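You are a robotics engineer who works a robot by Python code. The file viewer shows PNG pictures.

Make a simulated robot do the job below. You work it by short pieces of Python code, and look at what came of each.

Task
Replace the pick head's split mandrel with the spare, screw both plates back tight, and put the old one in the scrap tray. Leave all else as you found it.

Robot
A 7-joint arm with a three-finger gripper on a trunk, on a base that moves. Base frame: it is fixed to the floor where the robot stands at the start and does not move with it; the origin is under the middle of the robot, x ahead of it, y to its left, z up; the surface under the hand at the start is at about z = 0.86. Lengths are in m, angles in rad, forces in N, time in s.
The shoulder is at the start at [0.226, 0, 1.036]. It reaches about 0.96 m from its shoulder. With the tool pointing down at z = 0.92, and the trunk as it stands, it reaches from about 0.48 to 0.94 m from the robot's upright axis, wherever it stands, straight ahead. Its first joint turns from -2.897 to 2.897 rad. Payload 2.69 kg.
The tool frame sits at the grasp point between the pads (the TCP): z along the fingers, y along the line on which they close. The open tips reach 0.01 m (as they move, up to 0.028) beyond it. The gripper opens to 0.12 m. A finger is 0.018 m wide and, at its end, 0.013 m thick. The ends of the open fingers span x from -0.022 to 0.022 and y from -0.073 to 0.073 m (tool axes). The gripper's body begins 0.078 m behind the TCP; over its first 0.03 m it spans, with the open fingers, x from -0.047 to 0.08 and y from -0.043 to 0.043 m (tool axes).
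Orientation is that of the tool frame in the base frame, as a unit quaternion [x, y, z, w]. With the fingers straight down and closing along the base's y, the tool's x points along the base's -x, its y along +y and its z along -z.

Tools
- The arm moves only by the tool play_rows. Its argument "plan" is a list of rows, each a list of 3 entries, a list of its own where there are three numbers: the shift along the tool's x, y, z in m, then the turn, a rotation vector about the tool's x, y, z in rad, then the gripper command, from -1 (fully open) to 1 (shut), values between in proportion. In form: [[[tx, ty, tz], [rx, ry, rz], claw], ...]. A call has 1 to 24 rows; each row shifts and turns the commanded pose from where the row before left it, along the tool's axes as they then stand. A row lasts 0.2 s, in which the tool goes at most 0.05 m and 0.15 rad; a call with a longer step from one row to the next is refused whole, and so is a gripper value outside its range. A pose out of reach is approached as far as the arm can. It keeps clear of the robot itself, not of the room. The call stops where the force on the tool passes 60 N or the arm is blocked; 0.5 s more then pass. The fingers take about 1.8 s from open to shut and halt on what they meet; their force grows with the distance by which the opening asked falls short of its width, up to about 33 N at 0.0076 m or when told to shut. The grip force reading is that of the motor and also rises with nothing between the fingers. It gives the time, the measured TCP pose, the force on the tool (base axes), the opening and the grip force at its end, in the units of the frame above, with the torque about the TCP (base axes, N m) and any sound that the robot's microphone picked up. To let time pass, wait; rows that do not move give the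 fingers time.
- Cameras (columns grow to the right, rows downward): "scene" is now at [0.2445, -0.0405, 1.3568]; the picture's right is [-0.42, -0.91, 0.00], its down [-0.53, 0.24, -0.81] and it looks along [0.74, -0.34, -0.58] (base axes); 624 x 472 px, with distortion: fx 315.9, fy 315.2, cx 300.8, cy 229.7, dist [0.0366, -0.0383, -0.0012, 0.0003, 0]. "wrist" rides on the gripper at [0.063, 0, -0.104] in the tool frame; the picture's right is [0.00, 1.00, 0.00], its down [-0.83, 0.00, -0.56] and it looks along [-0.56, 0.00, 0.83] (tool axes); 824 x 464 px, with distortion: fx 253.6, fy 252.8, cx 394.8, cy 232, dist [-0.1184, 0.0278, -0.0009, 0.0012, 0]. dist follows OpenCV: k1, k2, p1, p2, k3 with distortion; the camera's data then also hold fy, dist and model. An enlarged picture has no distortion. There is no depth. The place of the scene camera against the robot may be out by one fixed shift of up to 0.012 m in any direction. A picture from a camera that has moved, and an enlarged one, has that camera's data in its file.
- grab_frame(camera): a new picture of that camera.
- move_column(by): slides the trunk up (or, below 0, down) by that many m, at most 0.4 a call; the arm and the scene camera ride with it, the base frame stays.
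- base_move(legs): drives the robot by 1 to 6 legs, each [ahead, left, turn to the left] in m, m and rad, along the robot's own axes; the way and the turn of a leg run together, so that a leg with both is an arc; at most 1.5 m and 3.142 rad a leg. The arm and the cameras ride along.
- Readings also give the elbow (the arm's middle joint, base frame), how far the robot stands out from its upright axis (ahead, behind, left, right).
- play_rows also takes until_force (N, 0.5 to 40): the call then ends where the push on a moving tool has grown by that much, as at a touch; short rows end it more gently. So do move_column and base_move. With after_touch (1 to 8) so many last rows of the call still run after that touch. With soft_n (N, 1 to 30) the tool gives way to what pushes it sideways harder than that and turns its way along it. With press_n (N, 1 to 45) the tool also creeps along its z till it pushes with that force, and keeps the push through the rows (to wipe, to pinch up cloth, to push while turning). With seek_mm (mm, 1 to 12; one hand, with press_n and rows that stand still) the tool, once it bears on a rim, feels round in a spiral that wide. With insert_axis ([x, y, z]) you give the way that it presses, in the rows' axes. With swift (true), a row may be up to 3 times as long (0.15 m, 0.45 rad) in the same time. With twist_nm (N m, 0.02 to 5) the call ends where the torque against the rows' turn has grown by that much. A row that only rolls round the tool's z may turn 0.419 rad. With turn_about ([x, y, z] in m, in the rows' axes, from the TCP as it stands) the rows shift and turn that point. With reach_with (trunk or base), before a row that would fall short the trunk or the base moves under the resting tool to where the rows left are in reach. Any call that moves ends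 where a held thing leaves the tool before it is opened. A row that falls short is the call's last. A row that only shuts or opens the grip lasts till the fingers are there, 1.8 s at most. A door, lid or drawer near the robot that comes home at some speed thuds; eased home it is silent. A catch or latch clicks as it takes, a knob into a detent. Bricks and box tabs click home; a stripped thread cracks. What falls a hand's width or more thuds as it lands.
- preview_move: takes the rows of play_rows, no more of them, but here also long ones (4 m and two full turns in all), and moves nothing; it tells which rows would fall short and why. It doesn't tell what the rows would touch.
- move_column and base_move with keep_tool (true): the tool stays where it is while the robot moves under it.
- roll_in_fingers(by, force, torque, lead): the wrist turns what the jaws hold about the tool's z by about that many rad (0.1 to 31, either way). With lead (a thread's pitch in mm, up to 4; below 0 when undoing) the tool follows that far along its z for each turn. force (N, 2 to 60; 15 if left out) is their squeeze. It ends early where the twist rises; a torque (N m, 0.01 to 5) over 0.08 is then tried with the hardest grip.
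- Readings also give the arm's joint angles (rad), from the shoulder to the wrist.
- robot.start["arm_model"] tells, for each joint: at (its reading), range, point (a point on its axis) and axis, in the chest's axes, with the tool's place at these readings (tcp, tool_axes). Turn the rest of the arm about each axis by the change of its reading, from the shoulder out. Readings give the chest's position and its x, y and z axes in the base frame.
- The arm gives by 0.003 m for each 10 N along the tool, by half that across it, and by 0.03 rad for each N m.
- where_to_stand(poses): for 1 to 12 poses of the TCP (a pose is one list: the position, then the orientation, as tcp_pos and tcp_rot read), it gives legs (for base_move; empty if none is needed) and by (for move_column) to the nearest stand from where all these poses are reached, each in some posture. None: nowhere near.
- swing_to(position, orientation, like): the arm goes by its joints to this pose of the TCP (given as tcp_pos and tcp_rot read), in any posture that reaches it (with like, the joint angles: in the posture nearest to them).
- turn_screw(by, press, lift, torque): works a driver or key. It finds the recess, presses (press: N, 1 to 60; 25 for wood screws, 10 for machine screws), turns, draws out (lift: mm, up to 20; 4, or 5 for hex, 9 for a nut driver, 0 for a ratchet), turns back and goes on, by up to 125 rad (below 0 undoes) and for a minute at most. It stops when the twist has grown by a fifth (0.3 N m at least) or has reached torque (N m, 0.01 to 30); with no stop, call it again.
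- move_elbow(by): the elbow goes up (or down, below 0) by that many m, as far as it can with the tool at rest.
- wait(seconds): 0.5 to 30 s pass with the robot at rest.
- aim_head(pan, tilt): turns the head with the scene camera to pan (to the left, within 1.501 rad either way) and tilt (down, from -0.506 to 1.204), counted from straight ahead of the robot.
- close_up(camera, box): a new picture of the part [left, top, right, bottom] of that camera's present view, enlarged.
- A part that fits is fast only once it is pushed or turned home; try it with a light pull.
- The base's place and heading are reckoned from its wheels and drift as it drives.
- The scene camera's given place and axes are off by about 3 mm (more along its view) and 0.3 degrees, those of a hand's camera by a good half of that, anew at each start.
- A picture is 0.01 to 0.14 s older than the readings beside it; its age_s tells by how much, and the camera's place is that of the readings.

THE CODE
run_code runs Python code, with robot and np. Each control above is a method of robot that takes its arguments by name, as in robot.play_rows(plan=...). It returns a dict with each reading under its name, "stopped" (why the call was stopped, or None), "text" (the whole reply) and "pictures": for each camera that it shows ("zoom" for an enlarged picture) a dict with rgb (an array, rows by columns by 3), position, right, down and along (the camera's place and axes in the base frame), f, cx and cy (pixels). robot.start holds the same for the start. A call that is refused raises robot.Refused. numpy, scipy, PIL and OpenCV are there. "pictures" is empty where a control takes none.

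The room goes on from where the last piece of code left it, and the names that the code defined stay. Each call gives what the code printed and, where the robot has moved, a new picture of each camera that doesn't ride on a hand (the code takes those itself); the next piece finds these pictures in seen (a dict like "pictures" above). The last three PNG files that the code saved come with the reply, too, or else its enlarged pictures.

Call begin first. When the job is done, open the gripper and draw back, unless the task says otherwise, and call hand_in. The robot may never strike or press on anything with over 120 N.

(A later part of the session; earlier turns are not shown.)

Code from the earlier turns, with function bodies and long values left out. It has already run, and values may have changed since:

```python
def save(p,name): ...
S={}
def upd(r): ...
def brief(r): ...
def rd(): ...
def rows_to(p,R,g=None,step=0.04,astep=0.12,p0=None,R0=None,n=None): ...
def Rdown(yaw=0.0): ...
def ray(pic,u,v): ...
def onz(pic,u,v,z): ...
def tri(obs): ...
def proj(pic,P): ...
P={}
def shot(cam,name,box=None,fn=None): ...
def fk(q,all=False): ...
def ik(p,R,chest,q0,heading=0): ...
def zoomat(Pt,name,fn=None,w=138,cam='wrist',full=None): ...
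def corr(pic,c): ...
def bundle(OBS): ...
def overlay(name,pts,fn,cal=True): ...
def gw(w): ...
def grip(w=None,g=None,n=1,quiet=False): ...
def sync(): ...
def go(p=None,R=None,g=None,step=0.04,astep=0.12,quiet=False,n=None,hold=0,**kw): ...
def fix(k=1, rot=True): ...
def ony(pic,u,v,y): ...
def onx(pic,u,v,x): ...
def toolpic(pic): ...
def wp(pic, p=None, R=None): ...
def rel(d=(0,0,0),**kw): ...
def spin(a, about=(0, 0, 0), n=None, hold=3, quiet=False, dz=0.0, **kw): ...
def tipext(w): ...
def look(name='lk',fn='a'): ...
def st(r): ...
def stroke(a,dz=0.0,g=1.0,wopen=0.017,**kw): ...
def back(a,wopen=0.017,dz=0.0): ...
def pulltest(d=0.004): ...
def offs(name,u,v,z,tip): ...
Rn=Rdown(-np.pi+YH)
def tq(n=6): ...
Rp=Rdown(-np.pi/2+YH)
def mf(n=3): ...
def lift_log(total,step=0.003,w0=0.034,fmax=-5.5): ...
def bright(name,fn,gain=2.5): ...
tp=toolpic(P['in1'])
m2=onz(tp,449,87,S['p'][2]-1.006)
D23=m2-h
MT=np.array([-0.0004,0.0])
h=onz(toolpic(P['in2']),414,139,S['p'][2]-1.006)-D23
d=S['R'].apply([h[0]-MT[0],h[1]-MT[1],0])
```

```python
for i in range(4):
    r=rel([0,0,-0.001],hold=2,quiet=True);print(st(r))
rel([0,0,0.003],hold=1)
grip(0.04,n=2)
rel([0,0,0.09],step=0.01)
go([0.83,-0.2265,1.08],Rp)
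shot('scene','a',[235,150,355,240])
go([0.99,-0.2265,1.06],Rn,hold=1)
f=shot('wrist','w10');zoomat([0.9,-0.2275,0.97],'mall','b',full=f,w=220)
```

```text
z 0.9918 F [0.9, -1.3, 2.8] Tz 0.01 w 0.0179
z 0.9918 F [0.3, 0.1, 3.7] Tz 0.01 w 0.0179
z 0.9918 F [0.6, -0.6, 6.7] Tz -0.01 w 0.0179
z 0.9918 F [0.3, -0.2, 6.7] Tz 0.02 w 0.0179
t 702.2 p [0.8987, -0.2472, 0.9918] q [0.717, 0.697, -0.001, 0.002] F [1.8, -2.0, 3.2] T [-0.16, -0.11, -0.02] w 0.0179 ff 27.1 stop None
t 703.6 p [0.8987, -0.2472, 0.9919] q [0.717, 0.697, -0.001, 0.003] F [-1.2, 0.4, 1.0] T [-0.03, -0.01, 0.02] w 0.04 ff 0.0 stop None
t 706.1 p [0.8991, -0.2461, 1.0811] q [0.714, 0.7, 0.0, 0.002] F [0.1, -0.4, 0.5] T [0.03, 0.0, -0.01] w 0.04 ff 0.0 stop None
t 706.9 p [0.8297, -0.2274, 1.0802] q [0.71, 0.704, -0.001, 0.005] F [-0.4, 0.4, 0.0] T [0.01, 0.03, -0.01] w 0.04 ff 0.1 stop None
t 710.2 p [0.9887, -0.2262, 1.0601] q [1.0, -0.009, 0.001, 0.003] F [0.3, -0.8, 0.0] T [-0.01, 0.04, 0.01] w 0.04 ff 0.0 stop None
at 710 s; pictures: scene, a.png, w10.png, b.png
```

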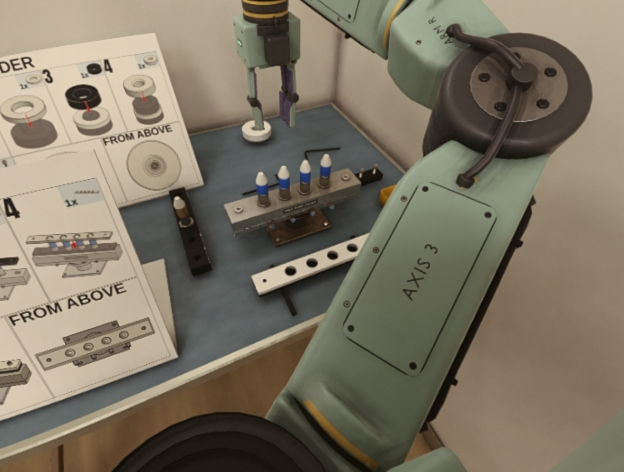

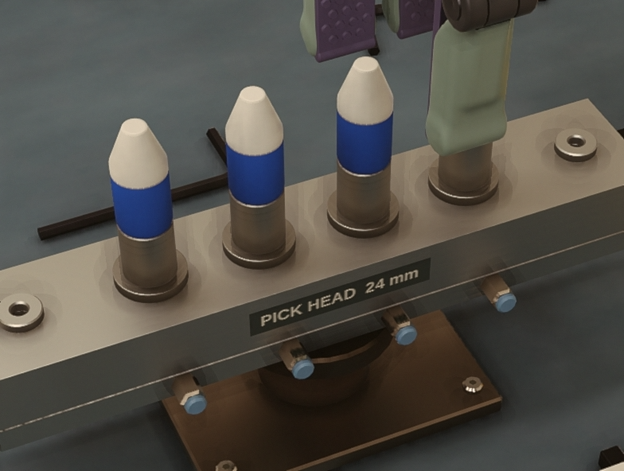

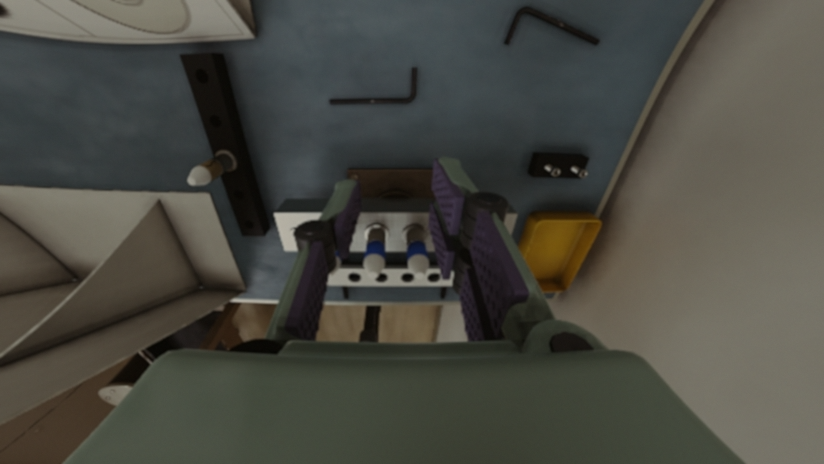

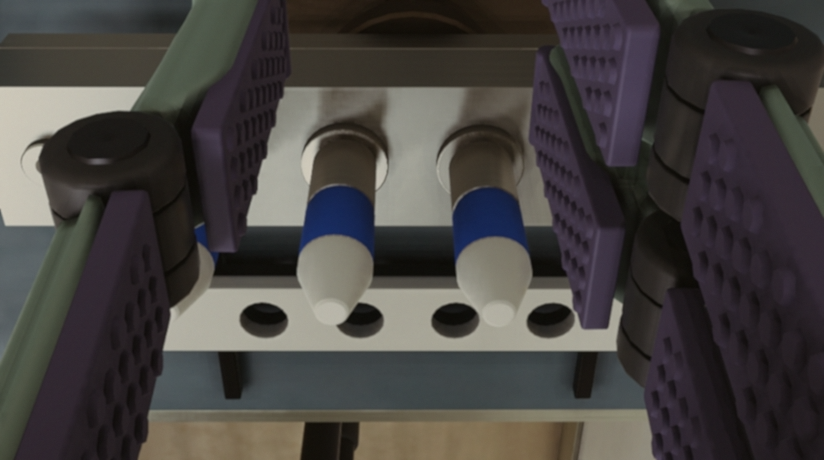

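```python
grip(0.05,quiet=True)
go([0.90,-0.2265,1.07],Rp)
go([0.782,-0.183,1.05],Rp)
go([0.782,-0.183,0.94],Rp,hold=2);fix()
f=shot('wrist','w11');zoomat([0.7825,-0.119,0.885],'hl','a',full=f,w=60);P['hl']=wp(P['hl'])
go([0.779,-0.398,0.95],Rp,hold=2)
f=shot('wrist','w11');zoomat([0.779,-0.335,0.885],'hr','b',full=f,w=60);P['hr']=wp(P['hr']);print(S['r']['elbow'],S['r']['stands out'])
```

```text
t 714.1 p [0.8993, -0.2265, 1.0699] q [0.711, 0.703, -0.001, 0.002] F [0.0, -0.7, -0.4] T [0.02, 0.01, -0.01] w 0.0503 ff 0.0 stop None
t 715.3 p [0.7805, -0.1837, 1.0485] q [0.712, 0.702, -0.001, 0.003] F [-0.6, 0.5, 0.6] T [-0.01, -0.02, -0.02] w 0.0503 ff 0.1 stop None
t 716.5 p [0.7833, -0.1846, 0.939] q [0.713, 0.701, -0.002, 0.001] F [-0.3, 0.4, 0.1] T [0.03, -0.03, 0.02] w 0.0503 ff 0.1 stop None
err mm [-2.  -0.1  0.8] rot [-0.0014  0.0043 -0.0014]
t 718.8 p [0.7788, -0.3987, 0.95] q [0.711, 0.703, 0.003, -0.002] F [0.2, -0.4, 0.5] T [0.02, -0.02, -0.01] w 0.0503 ff 0.1 stop None
[0.4275, -0.3449, 1.1138] [0.553, 0.306, 0.306, 0.449]
at 719 s; pictures: scene, a.png, w11.png, b.png
```

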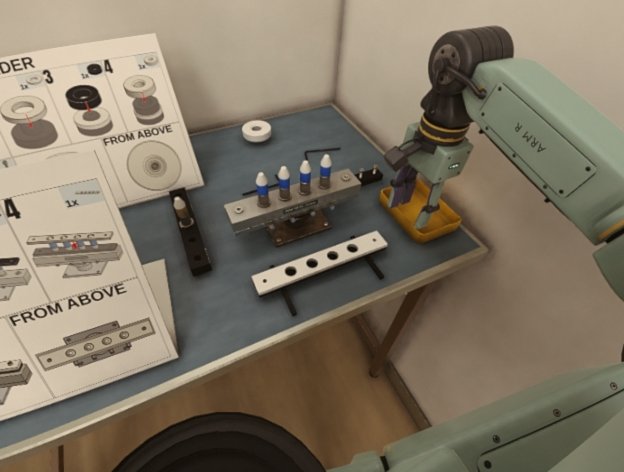

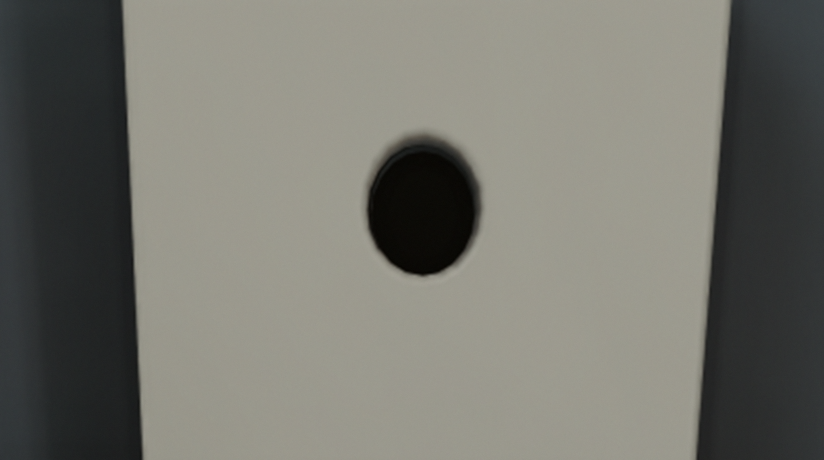

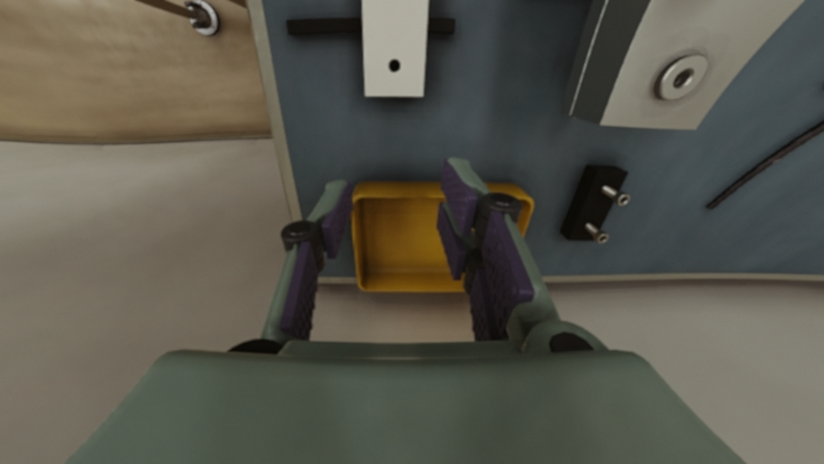

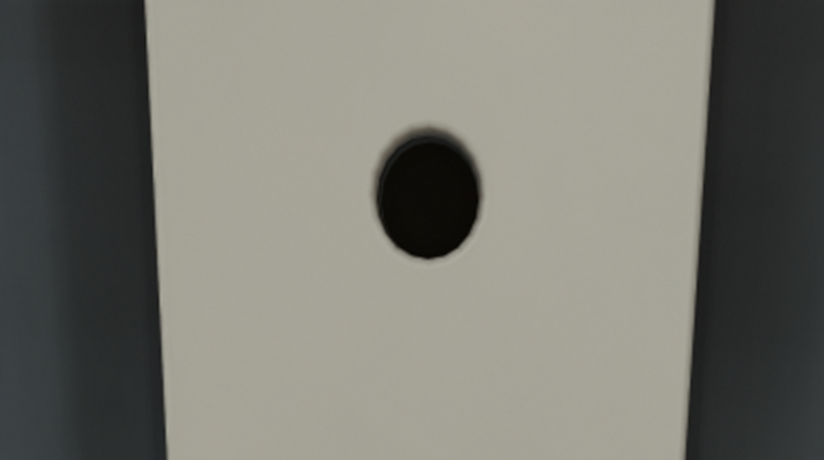

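```python
go([0.7810,-0.2280,0.95],Rp)
go([0.7810,-0.2280,0.905],Rp,step=0.01,hold=2)
shot('wrist','rg',[300,20,490,230],'a')
def holes_tool(name,pts,zt): return np.array([onz(toolpic(P[name]),u,v,zt) for u,v in pts])
print('ref',holes_tool('barsheld',[(418,121),(416,329)],0.0113))
```

```text
t 720.3 p [0.7798, -0.2275, 0.9493] q [0.712, 0.703, 0.002, 0.0] F [-0.6, -0.6, 0.5] T [0.0, 0.01, -0.03] w 0.0503 ff 0.1 stop None
t 721.7 p [0.7812, -0.2268, 0.9041] q [0.713, 0.701, 0.002, -0.001] F [0.5, -0.1, -0.3] T [-0.01, 0.0, 0.0] w 0.0503 ff 0.1 stop None
ref [[ 0.0642  0.0001  0.0113]
 [ 0.024  -0.0002  0.0113]]
at 722 s; pictures: scene, a.png
```

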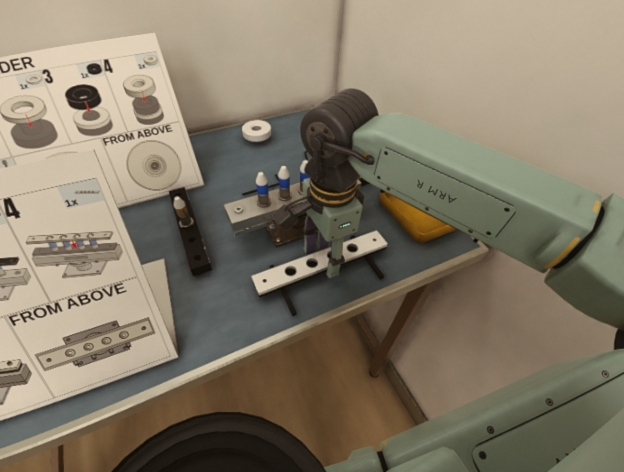

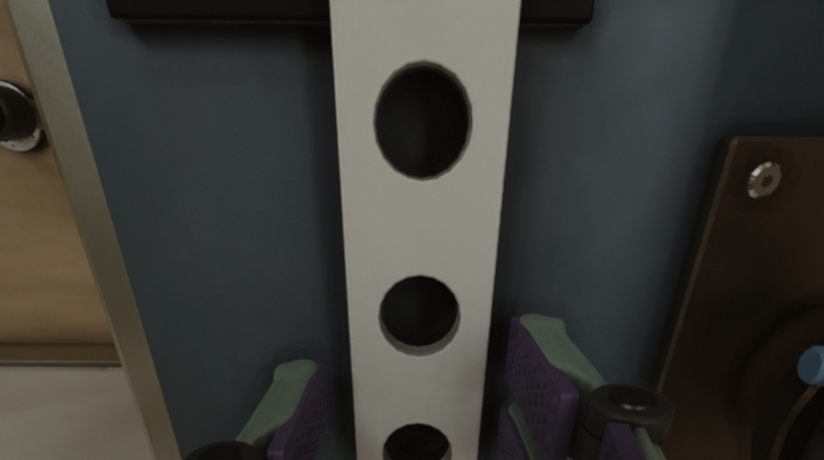

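```python
h=holes_tool('rg',[(423,120),(419,315)],S['p'][2]-0.8855);print(h)
d=S['R'].apply([h[1,0]-0.0215,h[1,1],0]);d[2]=0
rel(d+[0,0,0.8957-S['p'][2]],step=0.003,hold=2)
grip(0.039,n=2);grip(0.0275,n=3);print(mf())
shot('wrist','rg2',[300,20,490,230],'a');PB2=S['p'].copy()
ok=lift_log(0.009)
r=upd(robot.wait(seconds=3));print(st(r))
shot('wrist','rg3',[300,20,490,230],'b');shot('scene','c',[240,200,400,320])
```

```text
[[0.0645 0.0011 0.0186]
 [0.025  0.0006 0.0186]]
t 723.0 p [0.7808, -0.2235, 0.8964] q [0.712, 0.702, 0.003, -0.001] F [-0.8, -0.4, 0.2] T [-0.01, 0.03, -0.01] w 0.0503 ff 0.1 stop None
t 724.0 p [0.7808, -0.2235, 0.8964] q [0.712, 0.702, 0.003, -0.001] F [0.0, 0.3, -0.2] T [-0.05, 0.05, 0.0] w 0.0388 ff 0.0 stop None
t 725.2 p [0.7809, -0.2235, 0.8965] q [0.712, 0.702, 0.003, -0.001] F [0.9, -0.2, 0.4] T [0.01, 0.02, 0.0] w 0.0358 ff 29.1 stop None
[0.49 0.22 0.21]
[ 0.7815 -0.2251  0.8987] [ 0.12 -0.28 -2.21] [-0.02, 0.03, 0.01] 0.0358 28.0 
[ 0.782  -0.2241  0.9029] [-0.2   0.02 -2.21] [0.01, 0.0, 0.02] 0.0358 28.8 
[ 0.7797 -0.223   0.9059] [ 0.26 -0.24 -2.55] [0.0, 0.02, -0.01] 0.0358 28.1 
z 0.9059 F [0.0, 0.1, -2.4] Tz 0.00 w 0.0358
at 734 s; pictures: scene, a.png, b.png, c.png
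```

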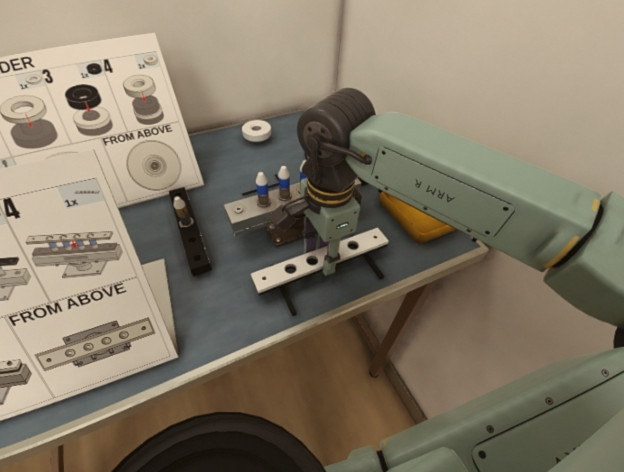

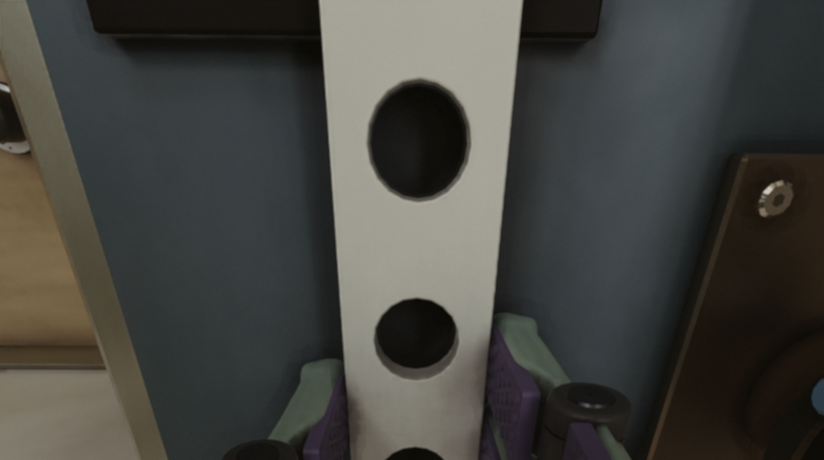

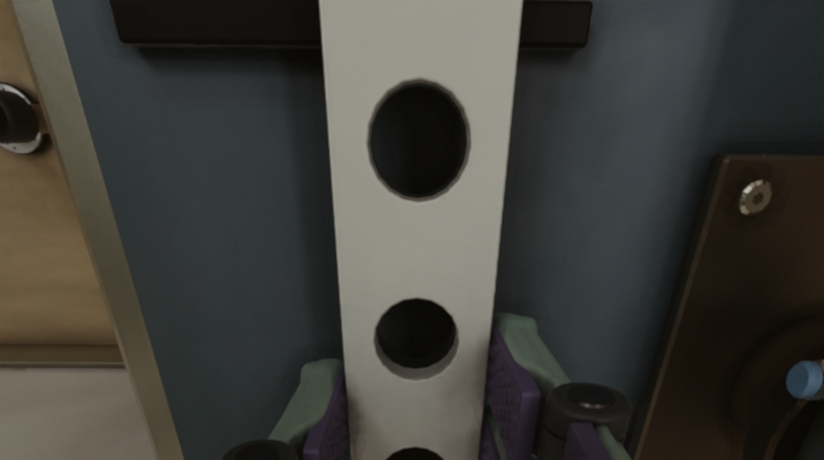

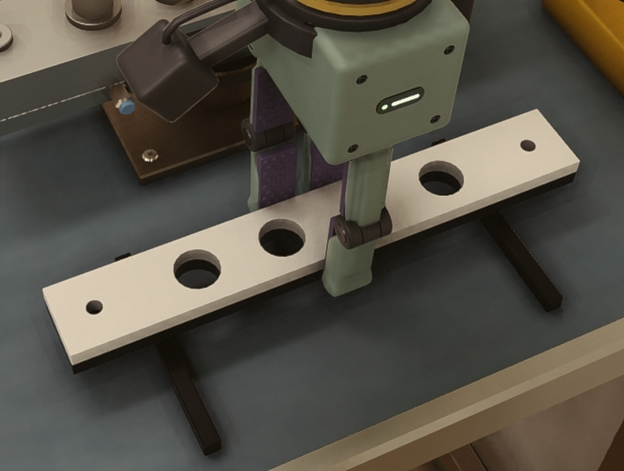

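```python
grip(0.023,n=2)
HT=holes_tool('rg3',[(418.5,139),(416,338)],0.0108);print(HT)
r=go([0.781,-0.2245,1.055],Rp,step=0.012)
assert not r['stopped']
r=go([0.9008,-0.2262,1.055],Rp,step=0.012)
assert not r['stopped']
r=go([0.9008,-0.2262,1.038],Rp,step=0.004,hold=2);print(mf())
shot('wrist','ov',[300,20,490,230],'a');shot('scene','b',[215,110,375,230])
```

```text
t 734.6 p [0.7797, -0.223, 0.9059] q [0.712, 0.702, 0.003, -0.001] F [-0.2, -0.8, -2.0] T [-0.04, 0.01, 0.04] w 0.0358 ff 28.6 stop None
[[ 0.0614  0.0002  0.0108]
 [ 0.022  -0.0002  0.0108]]
t 737.7 p [0.7795, -0.2236, 1.0546] q [0.712, 0.702, 0.004, -0.001] F [0.8, -0.4, -2.8] T [0.04, 0.02, -0.01] w 0.0358 ff 28.5 stop None
t 740.1 p [0.8978, -0.2251, 1.0543] q [0.712, 0.702, 0.003, -0.002] F [0.9, -0.6, -2.0] T [-0.01, 0.04, 0.0] w 0.0358 ff 28.5 stop None
t 741.5 p [0.8993, -0.2248, 1.0386] q [0.712, 0.702, 0.004, -0.001] F [0.3, 0.3, -1.6] T [-0.01, -0.01, 0.03] w 0.0358 ff 28.5 stop None
[-0.08 -0.17 -2.12]
at 742 s; pictures: scene, a.png, b.png
```

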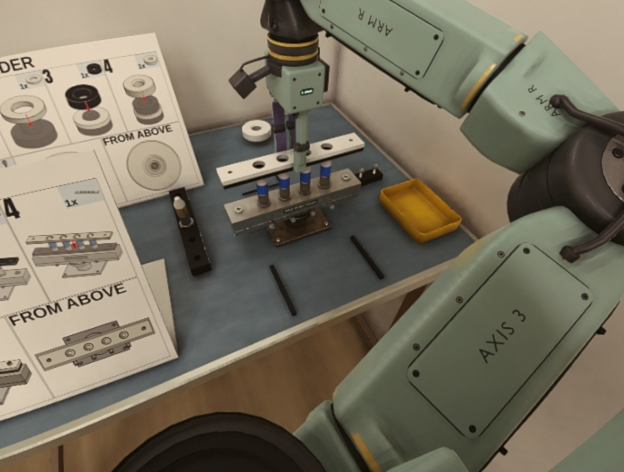

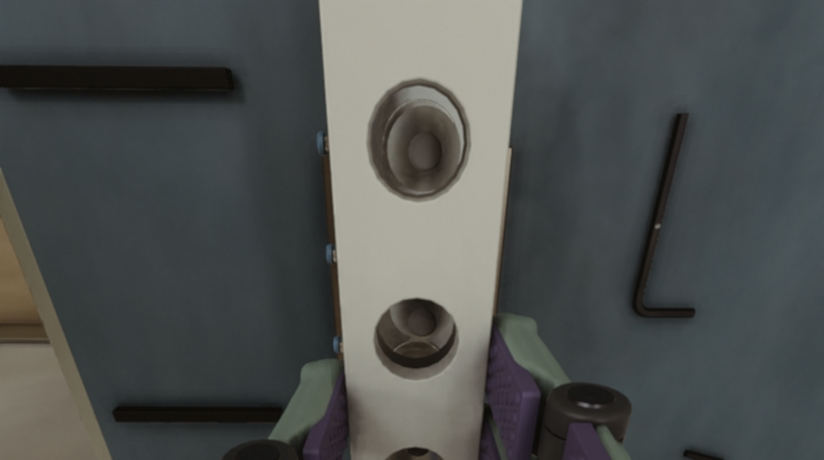

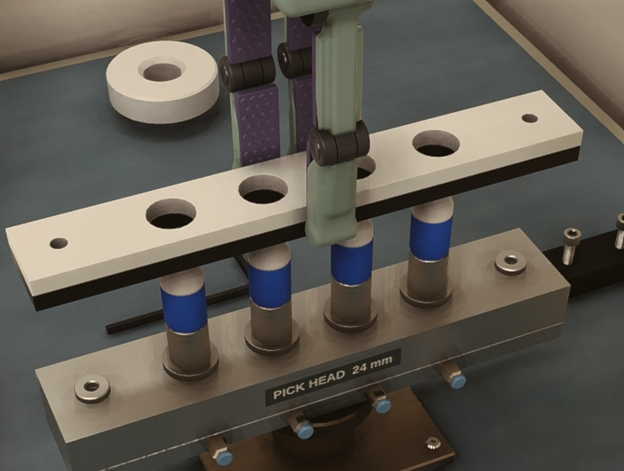

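```python
HT=holes_tool('rg3',[(418.5,139),(416,338)],0.013);print(HT)
m=holes_tool('ov',[(425,152),(420,321)],S['p'][2]-1.006);print(m,m-HT)
e=(m-HT).mean(0);d=S['R'].apply([e[0],e[1],0]);d[2]=0;print(d)
rel(d,hold=2)
r=rel([0,0,-0.024],step=0.002,until_force=3);print(mf())
shot('wrist','ov',[325,50,463,200],'a');shot('scene','b',[215,130,375,250])
```

```text
[[ 0.0613  0.0002  0.013 ]
 [ 0.0212 -0.0001  0.013 ]]
[[0.0585 0.0019 0.0328]
 [0.0189 0.0011 0.0328]] [[-0.0029  0.0017  0.0198]
 [-0.0023  0.0012  0.0198]]
[ 0.0014 -0.0026  0.    ]
t 742.9 p [0.9006, -0.2274, 1.0393] q [0.712, 0.702, 0.003, -0.001] F [1.1, -0.2, -2.6] T [-0.04, -0.02, -0.03] w 0.0358 ff 28.1 stop None
t 746.0 p [0.9, -0.226, 1.0148] q [0.713, 0.701, 0.003, -0.002] F [1.1, -0.7, -2.3] T [0.0, -0.04, -0.01] w 0.0358 ff 28.5 stop None
[-0.07 -0.03 -2.5 ]
at 747 s; pictures: scene, a.png, b.png
```

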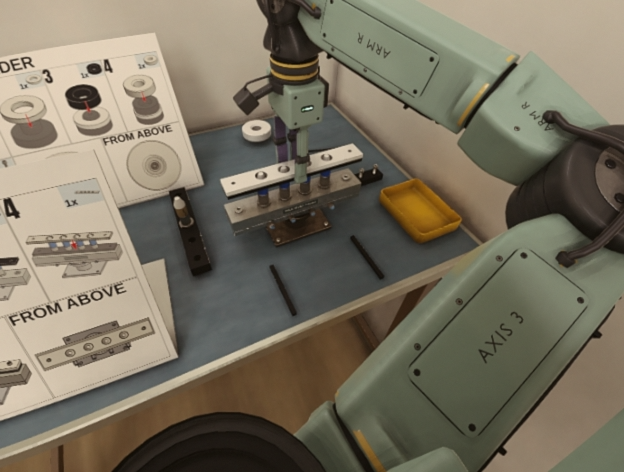

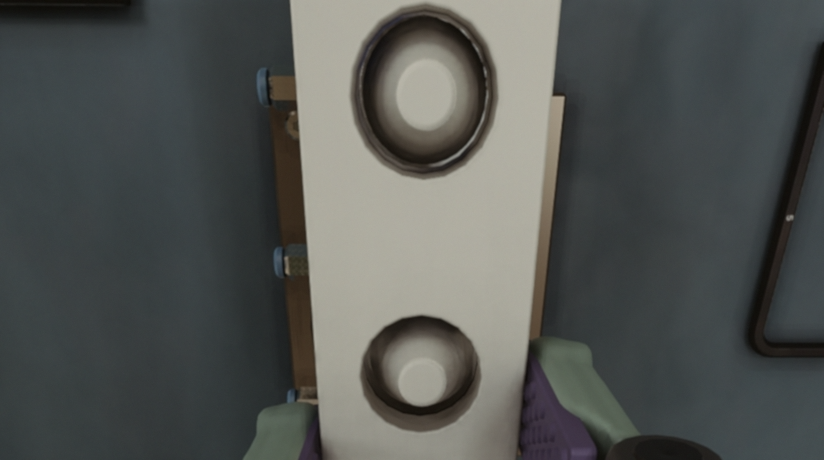

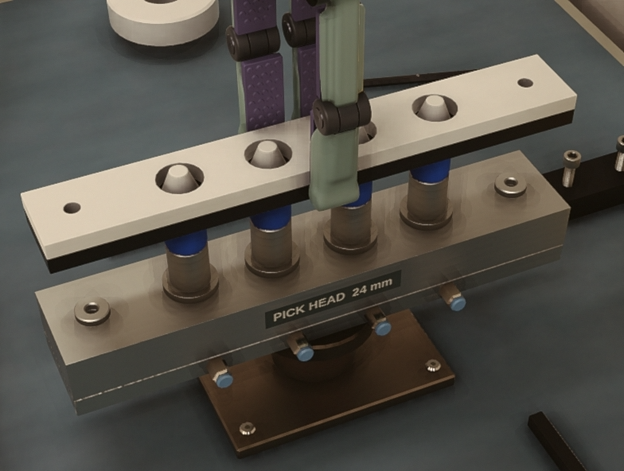

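```python
rel([0.0003,-0.0004,0],quiet=True)
for i in range(16):
    r=rel([0,0,-0.003],step=0.001,quiet=True);F=mf(3)
    print(S['p'],F,S['r']['wrist_torque'],S['r']['width'],r['stopped'] or '')
    if r['stopped'] or F[2]>-0.5 or S['p'][2]<0.979: break
    lat=np.array([F[0],F[1],0])
    if np.linalg.norm(lat)>1.0: rel(np.clip(lat*0.0003,-0.0007,0.0007),quiet=True)
shot('wrist','ov',[300,20,490,230],'a');shot('scene','b',[215,130,375,250])
```

```text
[ 0.9017 -0.2265  1.0121] [-0.07  0.73 -1.81] [0.02, 0.0, 0.01] 0.0358 
[ 0.9006 -0.2273  1.0095] [-0.19  0.05 -2.17] [0.03, 0.01, 0.01] 0.0358 
[ 0.9008 -0.2271  1.007 ] [ 0.29  0.58 -2.4 ] [-0.02, -0.04, -0.04] 0.0358 
[ 0.9012 -0.2277  1.0048] [-0.18  0.19 -2.39] [-0.02, 0.02, -0.04] 0.0358 
[ 0.901  -0.2279  0.9997] [-0.12 -0.08 -2.4 ] [0.01, -0.01, 0.01] 0.0358 
[ 0.9011 -0.2271  0.9982] [-0.34  1.29 -2.37] [0.04, 0.01, 0.0] 0.0358 
[ 0.9018 -0.2273  0.9942] [-0.32 -0.02 -2.17] [-0.03, 0.01, -0.02] 0.0358 
[ 0.9013 -0.2283  0.9921] [-0.19  0.11 -2.44] [0.0, 0.04, 0.0] 0.0358 
[ 0.9002 -0.2276  0.9878] [ 0.08 -0.06 -1.99] [0.0, -0.01, -0.02] 0.0358 
[ 0.9014 -0.2278  0.9847] [ 0.    0.08 -2.  ] [-0.03, 0.03, 0.0] 0.0358 
[ 0.9012 -0.2277  0.9808] [ 0.19  0.11 -2.44] [-0.01, -0.01, 0.02] 0.0358 
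[ 0.9006 -0.2273  0.977 ] [ 0.29 -0.18 -1.77] [-0.01, 0.04, -0.02] 0.0358
at 768 s; pictures: scene, a.png, b.png
```

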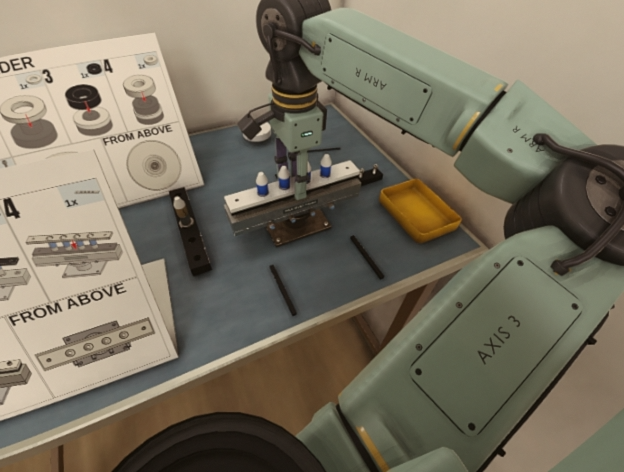

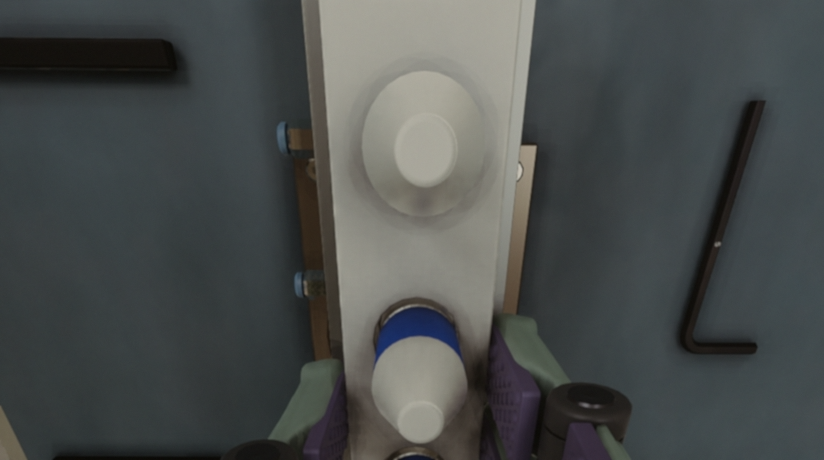

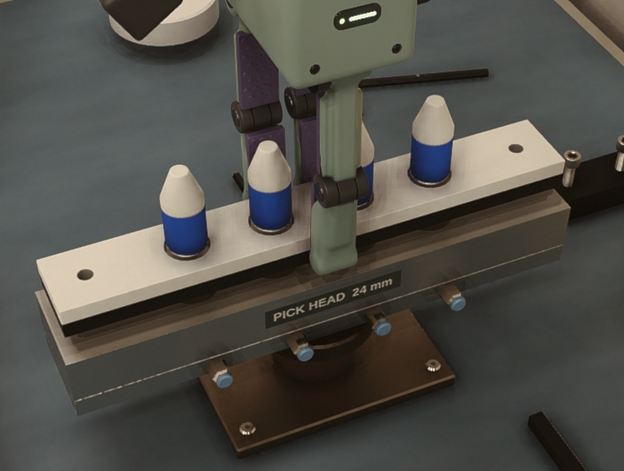

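```python
shot('wrist','al1',[325,0,463,78],'a');shot('wrist','al2',[330,265,468,343],'b');shot('wrist','al3',[325,105,463,183],'c')
```

```text
at 768 s; pictures: a.png, b.png, c.png
```

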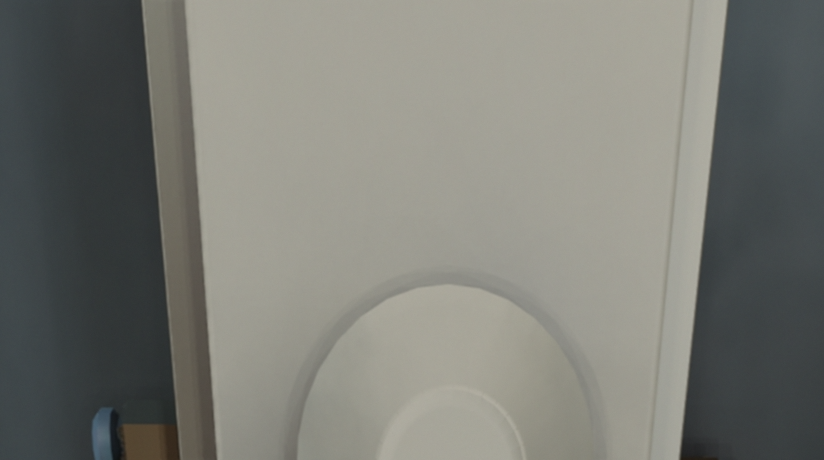

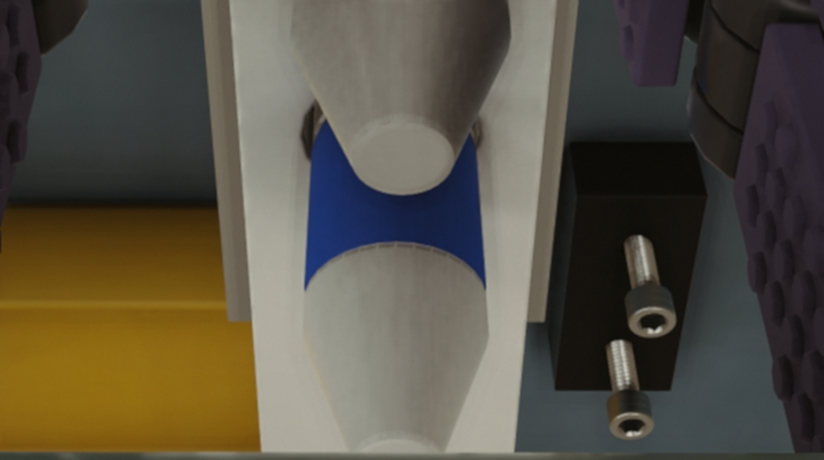

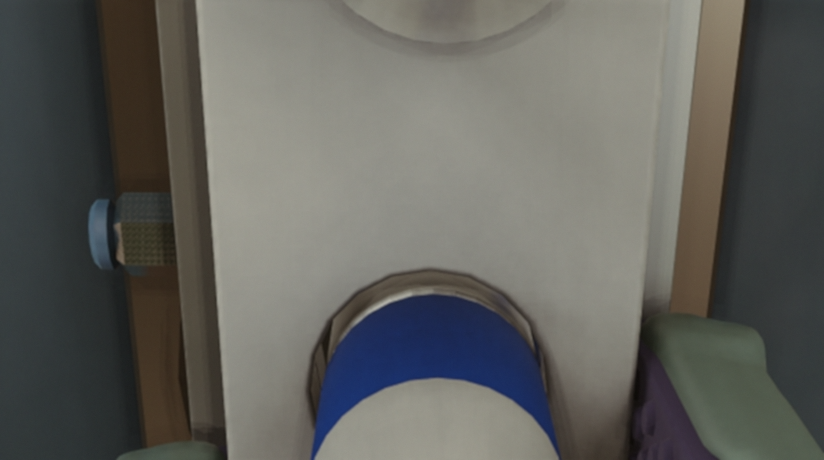

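```python
zb=S['p'][2]-0.940;zp=0.013
for n,v,pl,bd in (('al1',0,(185,693),(141,728)),('al1',459,(218,651),(180,681)),('al3',0,(197,667),(155,703)),('al3',300,(217,644),(181,671)),('al2',0,(229,556),(200,579)),('al2',318,(251,528),(228,546))):
    a=holes_tool(n,[(pl[0],v),(pl[1],v)],zp);b=holes_tool(n,[(bd[0],v),(bd[1],v)],zb)
    print(n,'plate x %.4f y %.5f w %.4f | body x %.4f y %.5f w %.4f'%(a[0,0],a[:,1].mean(),a[1,1]-a[0,1],b[0,0],b[:,1].mean(),b[1,1]-b[0,1]))
print('body end',holes_tool('al2',[(388,322)],zb))
print(holes_tool('ov',[(426,149),(420,422)],S['p'][2]-1.006),HT)
```

```text
al1 plate x 0.0874 y 0.00042 w 0.0351 | body x 0.0923 y 0.00034 w 0.0489
al1 plate x 0.0606 y 0.00031 w 0.0352 | body x 0.0601 y 0.00019 w 0.0491
al3 plate x 0.0505 y 0.00006 w 0.0349 | body x 0.0479 y 0.00001 w 0.0490
al3 plate x 0.0283 y 0.00006 w 0.0354 | body x 0.0212 y -0.00017 w 0.0490
al2 plate x -0.0393 y -0.00050 w 0.0354 | body x -0.0604 y -0.00079 w 0.0495
al2 plate x -0.0937 y -0.00079 w 0.0359 | body x -0.1259 y -0.00114 w 0.0497
body end [[-0.1269 -0.001   0.037 ]]
[[ 0.061   0.0007 -0.029 ]
 [ 0.0216  0.0003 -0.029 ]] [[ 0.0613  0.0002  0.013 ]
 [ 0.0212 -0.0001  0.013 ]]
at 768 s; pictures: none, as the robot has not moved
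```

```python
for i in range(8):
    r=rel([0,0,-0.001],step=0.0005,quiet=True);F=mf(3);print(S['p'],F,S['r']['wrist_torque'])
    if F[2]>0.5: break
shot('wrist','al1',[325,0,463,78],'a');shot('wrist','al2',[330,265,468,343],'b');shot('wrist','al3',[325,105,463,183],'c')
```

```text
[ 0.9001 -0.227   0.9773] [ 0.13 -0.11 -2.38] [-0.01, 0.03, 0.02]
[ 0.9005 -0.2278  0.976 ] [-0.14 -0.2  -2.05] [-0.02, -0.02, -0.01]
[ 0.9014 -0.2275  0.9757] [ 0.22 -0.07 -2.26] [-0.02, 0.04, -0.04]
[ 0.9018 -0.2273  0.9743] [ 0.2  0.  -2.1] [-0.01, -0.02, -0.01]
[ 0.9014 -0.2271  0.9736] [ 0.05  0.14 -1.91] [0.01, 0.01, 0.01]
[ 0.9013 -0.228   0.9733] [-0.04  0.66 -0.17] [-0.01, -0.01, 0.01]
[ 0.9016 -0.2274  0.9733] [ 0.38 -0.44  2.67] [0.04, 0.0, -0.01]
at 779 s; pictures: scene, a.png, b.png, c.png
```

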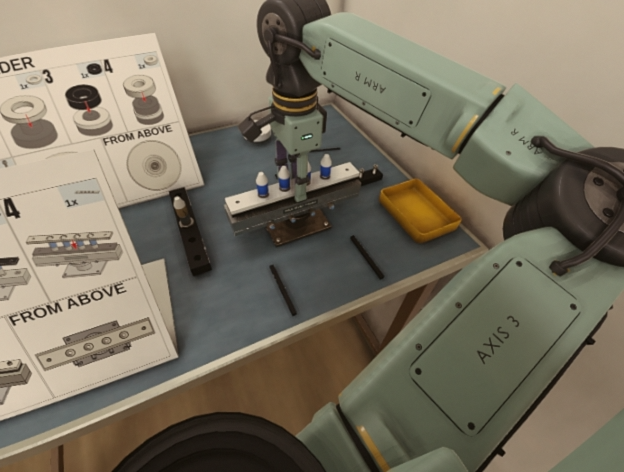

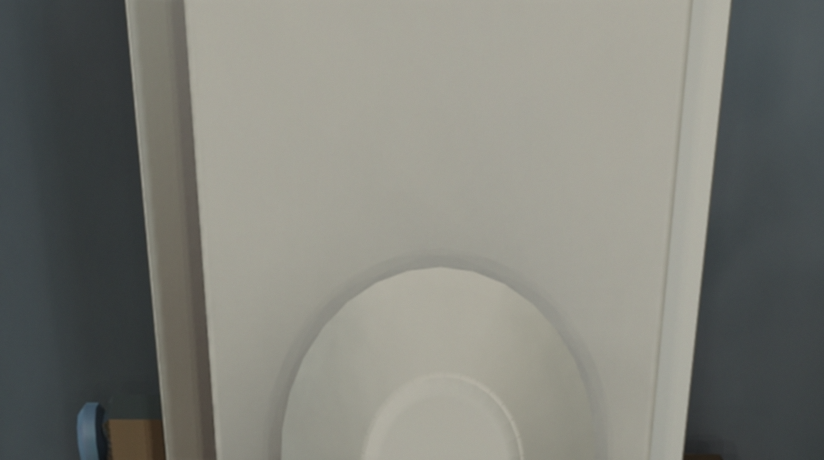

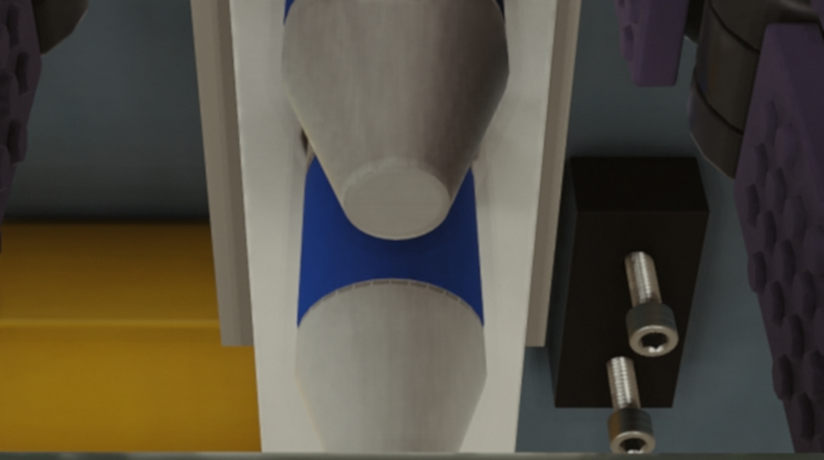

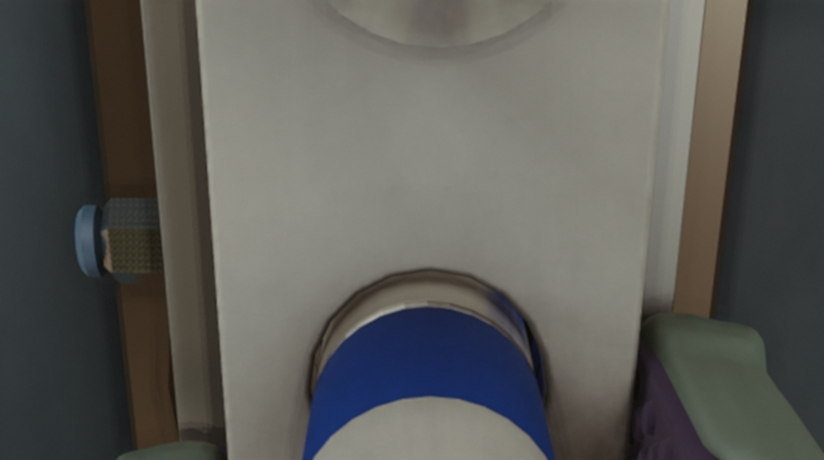

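```python
def edge(row,lo,hi,sign):
    g=np.gradient(row[lo:hi])*sign;i=int(np.argmax(g));w=np.clip(g[max(i-2,0):i+3],0,None);return lo+max(i-2,0)+(w*np.arange(len(w))).sum()/w.sum()
def platestate():
    out=[];zb=S['p'][2]-0.940
    for n,box,v,L,Rr,ref in (('al1',[325,0,463,78],30,(100,160),(705,760),0.0004),('al2',[330,265,468,343],100,(170,225),(555,600),-0.0006)):
        p=shot('wrist',n,box,'tmp');row=p['rgb'][v-4:v+5].astype(float).mean((0,2))
        b=holes_tool(n,[(edge(row,*L,1),v),(edge(row,*Rr,-1),v)],zb);out.append((b[:,1].mean()-ref,b[1,1]-b[0,1]))
    row=P['al2']['rgb'][:,228:242].astype(float)[:,:,2].mean(1);ve=edge(row,300,380,-1)
    return np.array(out),holes_tool('al2',[(388,ve)],zb)[0,0]
print(platestate())
for i in range(6):
    o,xe=platestate();e=o[:,0].mean();print(o.ravel(),xe,mf())
    if abs(e)<0.00022: break
    rel([np.sign(e)*0.0004,0,0.0003 if i==0 else 0],hold=2,quiet=True)
shot('wrist','ov',[300,20,490,230],'a')
```

```text
(array([[-0.0007,  0.0491],
       [-0.0008,  0.0498]]), np.float64(-0.12774424957740782))
[-0.0007  0.0491 -0.0008  0.0498] -0.1277435520066972 [ 0.02 -0.17  2.2 ]
[-0.0007  0.0491 -0.0009  0.0498] -0.1277450775913782 [0.49 0.   2.57]
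[ 0.0002  0.0495 -0.      0.0501] -0.1292426070131875 [ 0.3  -0.4   0.16]
at 782 s; pictures: scene, tmp.png, a.png
```

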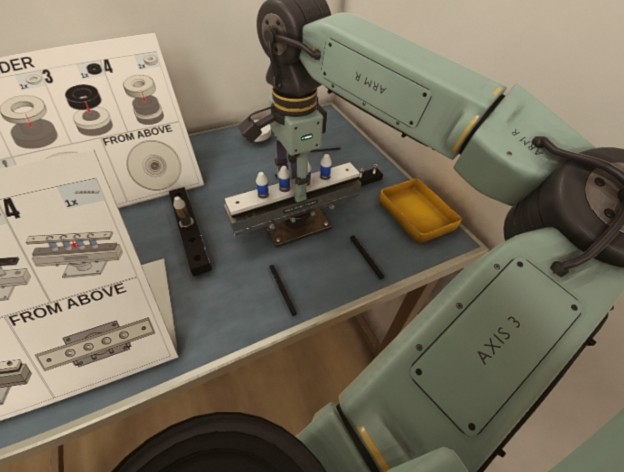

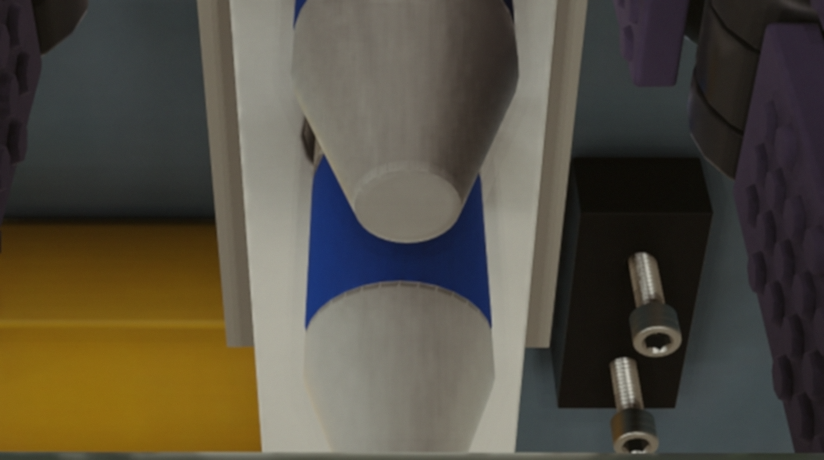

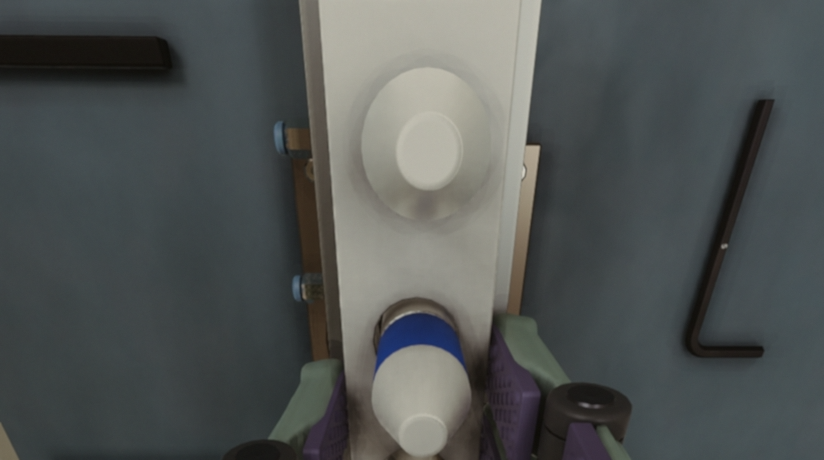

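```python
grip(0.048,n=2)
rel([0,0,0.075],step=0.008)
go([0.9027,-0.119-0.063,1.045],Rp,hold=2)
f=shot('wrist','w11','tmp');zoomat([0.9027,-0.119,0.9605],'hl','a',full=f,w=60);P['hl']=wp(P['hl']);bright('hl','a',1.4)
go([0.8992,-0.335-0.063,1.045],Rp)
go([0.8992,-0.335-0.063,1.0],Rp,hold=2)
f=shot('wrist','w11','tmp');zoomat([0.8992,-0.335,0.9605],'hr','b',full=f,w=60);P['hr']=wp(P['hr']);bright('hr','b',1.4)
for n,pt in(('hl',[0.9027,-0.119,0.9605]),('hr',[0.8992,-0.335,0.9605])):
    q=P[n];print(n,'nadir px',proj(q,[q['position'][0],q['position'][1],0.9]),'pred',proj(q,pt),q['f'])
```

```text
t 782.9 p [0.9004, -0.2275, 0.9703] q [0.712, 0.702, 0.002, -0.002] F [-0.3, -0.9, 0.0] T [0.01, 0.02, 0.0] w 0.0476 ff 0.0 stop None
t 785.3 p [0.8982, -0.227, 1.0473] q [0.712, 0.702, 0.003, -0.001] F [-0.4, -0.1, 0.7] T [0.03, -0.01, 0.0] w 0.0476 ff 0.0 stop None
t 786.2 p [0.9003, -0.1807, 1.0456] q [0.713, 0.701, 0.002, -0.001] F [0.6, 0.2, -0.3] T [0.01, 0.0, -0.03] w 0.0476 ff 0.0 stop None
Traceback (most recent call last):
  File "code88", line 5, in <module>
    f=shot('wrist','w11','tmp');zoomat([0.9027,-0.119,0.9605],'hl','a',full=f,w=60);P['hl']=wp(P['hl']);bright('hl','a',1.4)
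  File "code3", line 64, in shot
    else: p=robot.close_up(camera=cam,box=[int(b) for b in box])['pictures']['zoom']
                                           ~~~^^^
ValueError: invalid literal for int() with base 10: 't'
at 786 s; pictures: scene
```

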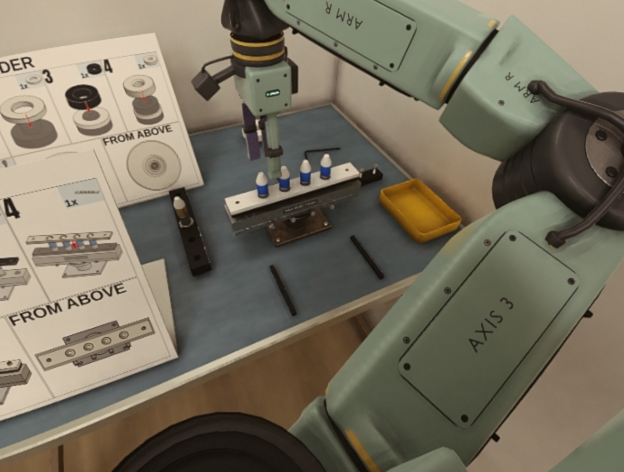

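```python
rel([0.002,-0.001,0],hold=2)
zoomat([0.9027,-0.119,0.9605],'hl','a',w=60);P['hl']=wp(P['hl']);bright('hl','a',1.4)
go([0.8992+0.002,-0.335-0.064,1.045],Rp)
go([0.8992+0.002,-0.335-0.064,1.0],Rp,hold=2)
zoomat([0.8992,-0.335,0.9605],'hr','b',w=60);P['hr']=wp(P['hr']);bright('hr','b',1.4)
for n,pt in(('hl',[0.9027,-0.119,0.9605]),('hr',[0.8992,-0.335,0.9605])):
    q=P[n];print(n,'nadir px',proj(q,[q['position'][0],q['position'][1],0.9]),'pred',proj(q,pt),q['f'])
```

```text
t 786.9 p [0.9024, -0.1807, 1.0463] q [0.711, 0.703, 0.002, -0.001] F [-0.8, -0.3, 0.3] T [0.03, -0.02, -0.02] w 0.0476 ff 0.1 stop None
t 788.6 p [0.9021, -0.3958, 1.047] q [0.712, 0.702, 0.004, -0.004] F [-0.1, 0.7, 0.1] T [-0.02, 0.0, 0.0] w 0.0476 ff 0.0 stop None
t 789.6 p [0.9005, -0.3963, 1.0006] q [0.712, 0.702, 0.003, -0.001] F [0.8, 0.6, 0.8] T [0.02, -0.03, -0.02] w 0.0476 ff 0.0 stop None
hl nadir px [417.1906 233.304 ] pred [427.3617 252.2016] 2163.7
hr nadir px [423.1675 247.3422] pred [407.5829 277.9823] 2163.7
at 790 s; pictures: scene, a.png, b.png
```

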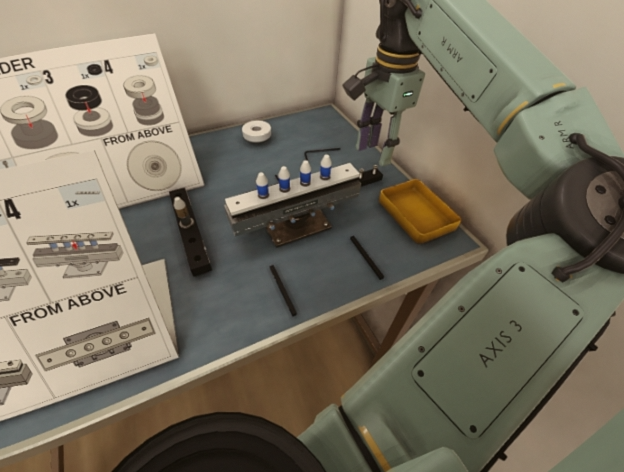

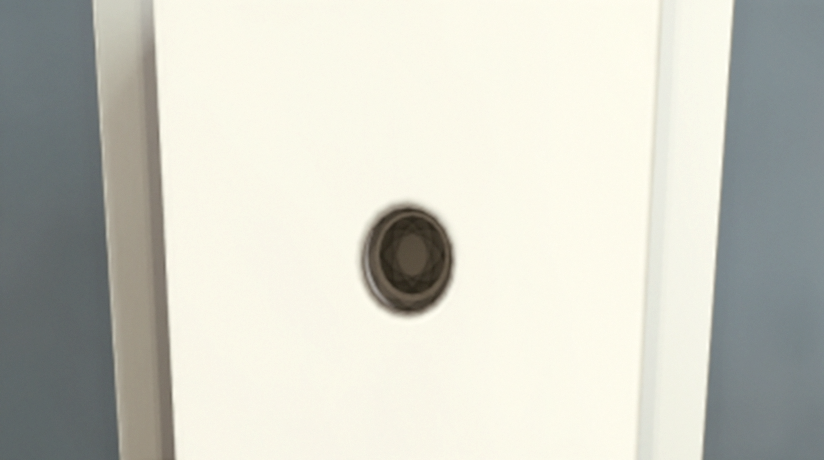

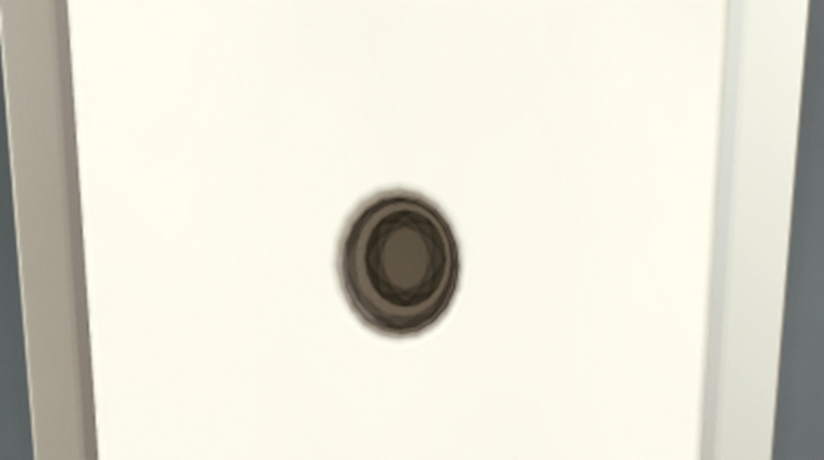

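```python
grip(0.018,quiet=True)
go([0.93,-0.41,1.03],Rp)
go([0.9527,-0.4142,1.02],Rn)
go([0.9527,-0.4142,0.932],Rn,hold=2)
look('lk','a')
```

```text
t 791.1 p [0.929, -0.4062, 1.0308] q [0.713, 0.701, 0.003, -0.002] F [0.0, -0.2, 0.2] T [-0.02, 0.02, 0.02] w 0.0178 ff 0.1 stop None
t 794.4 p [0.9511, -0.4115, 1.0206] q [1.0, -0.007, 0.002, -0.003] F [-0.2, -1.0, -0.6] T [0.01, 0.03, 0.03] w 0.0178 ff 0.0 stop None
t 795.5 p [0.9517, -0.4112, 0.9332] q [1.0, -0.006, 0.002, -0.003] F [-0.3, 0.3, 0.3] T [0.01, 0.0, 0.01] w 0.0178 ff 0.0 stop None
at 796 s; pictures: scene, a.png
```

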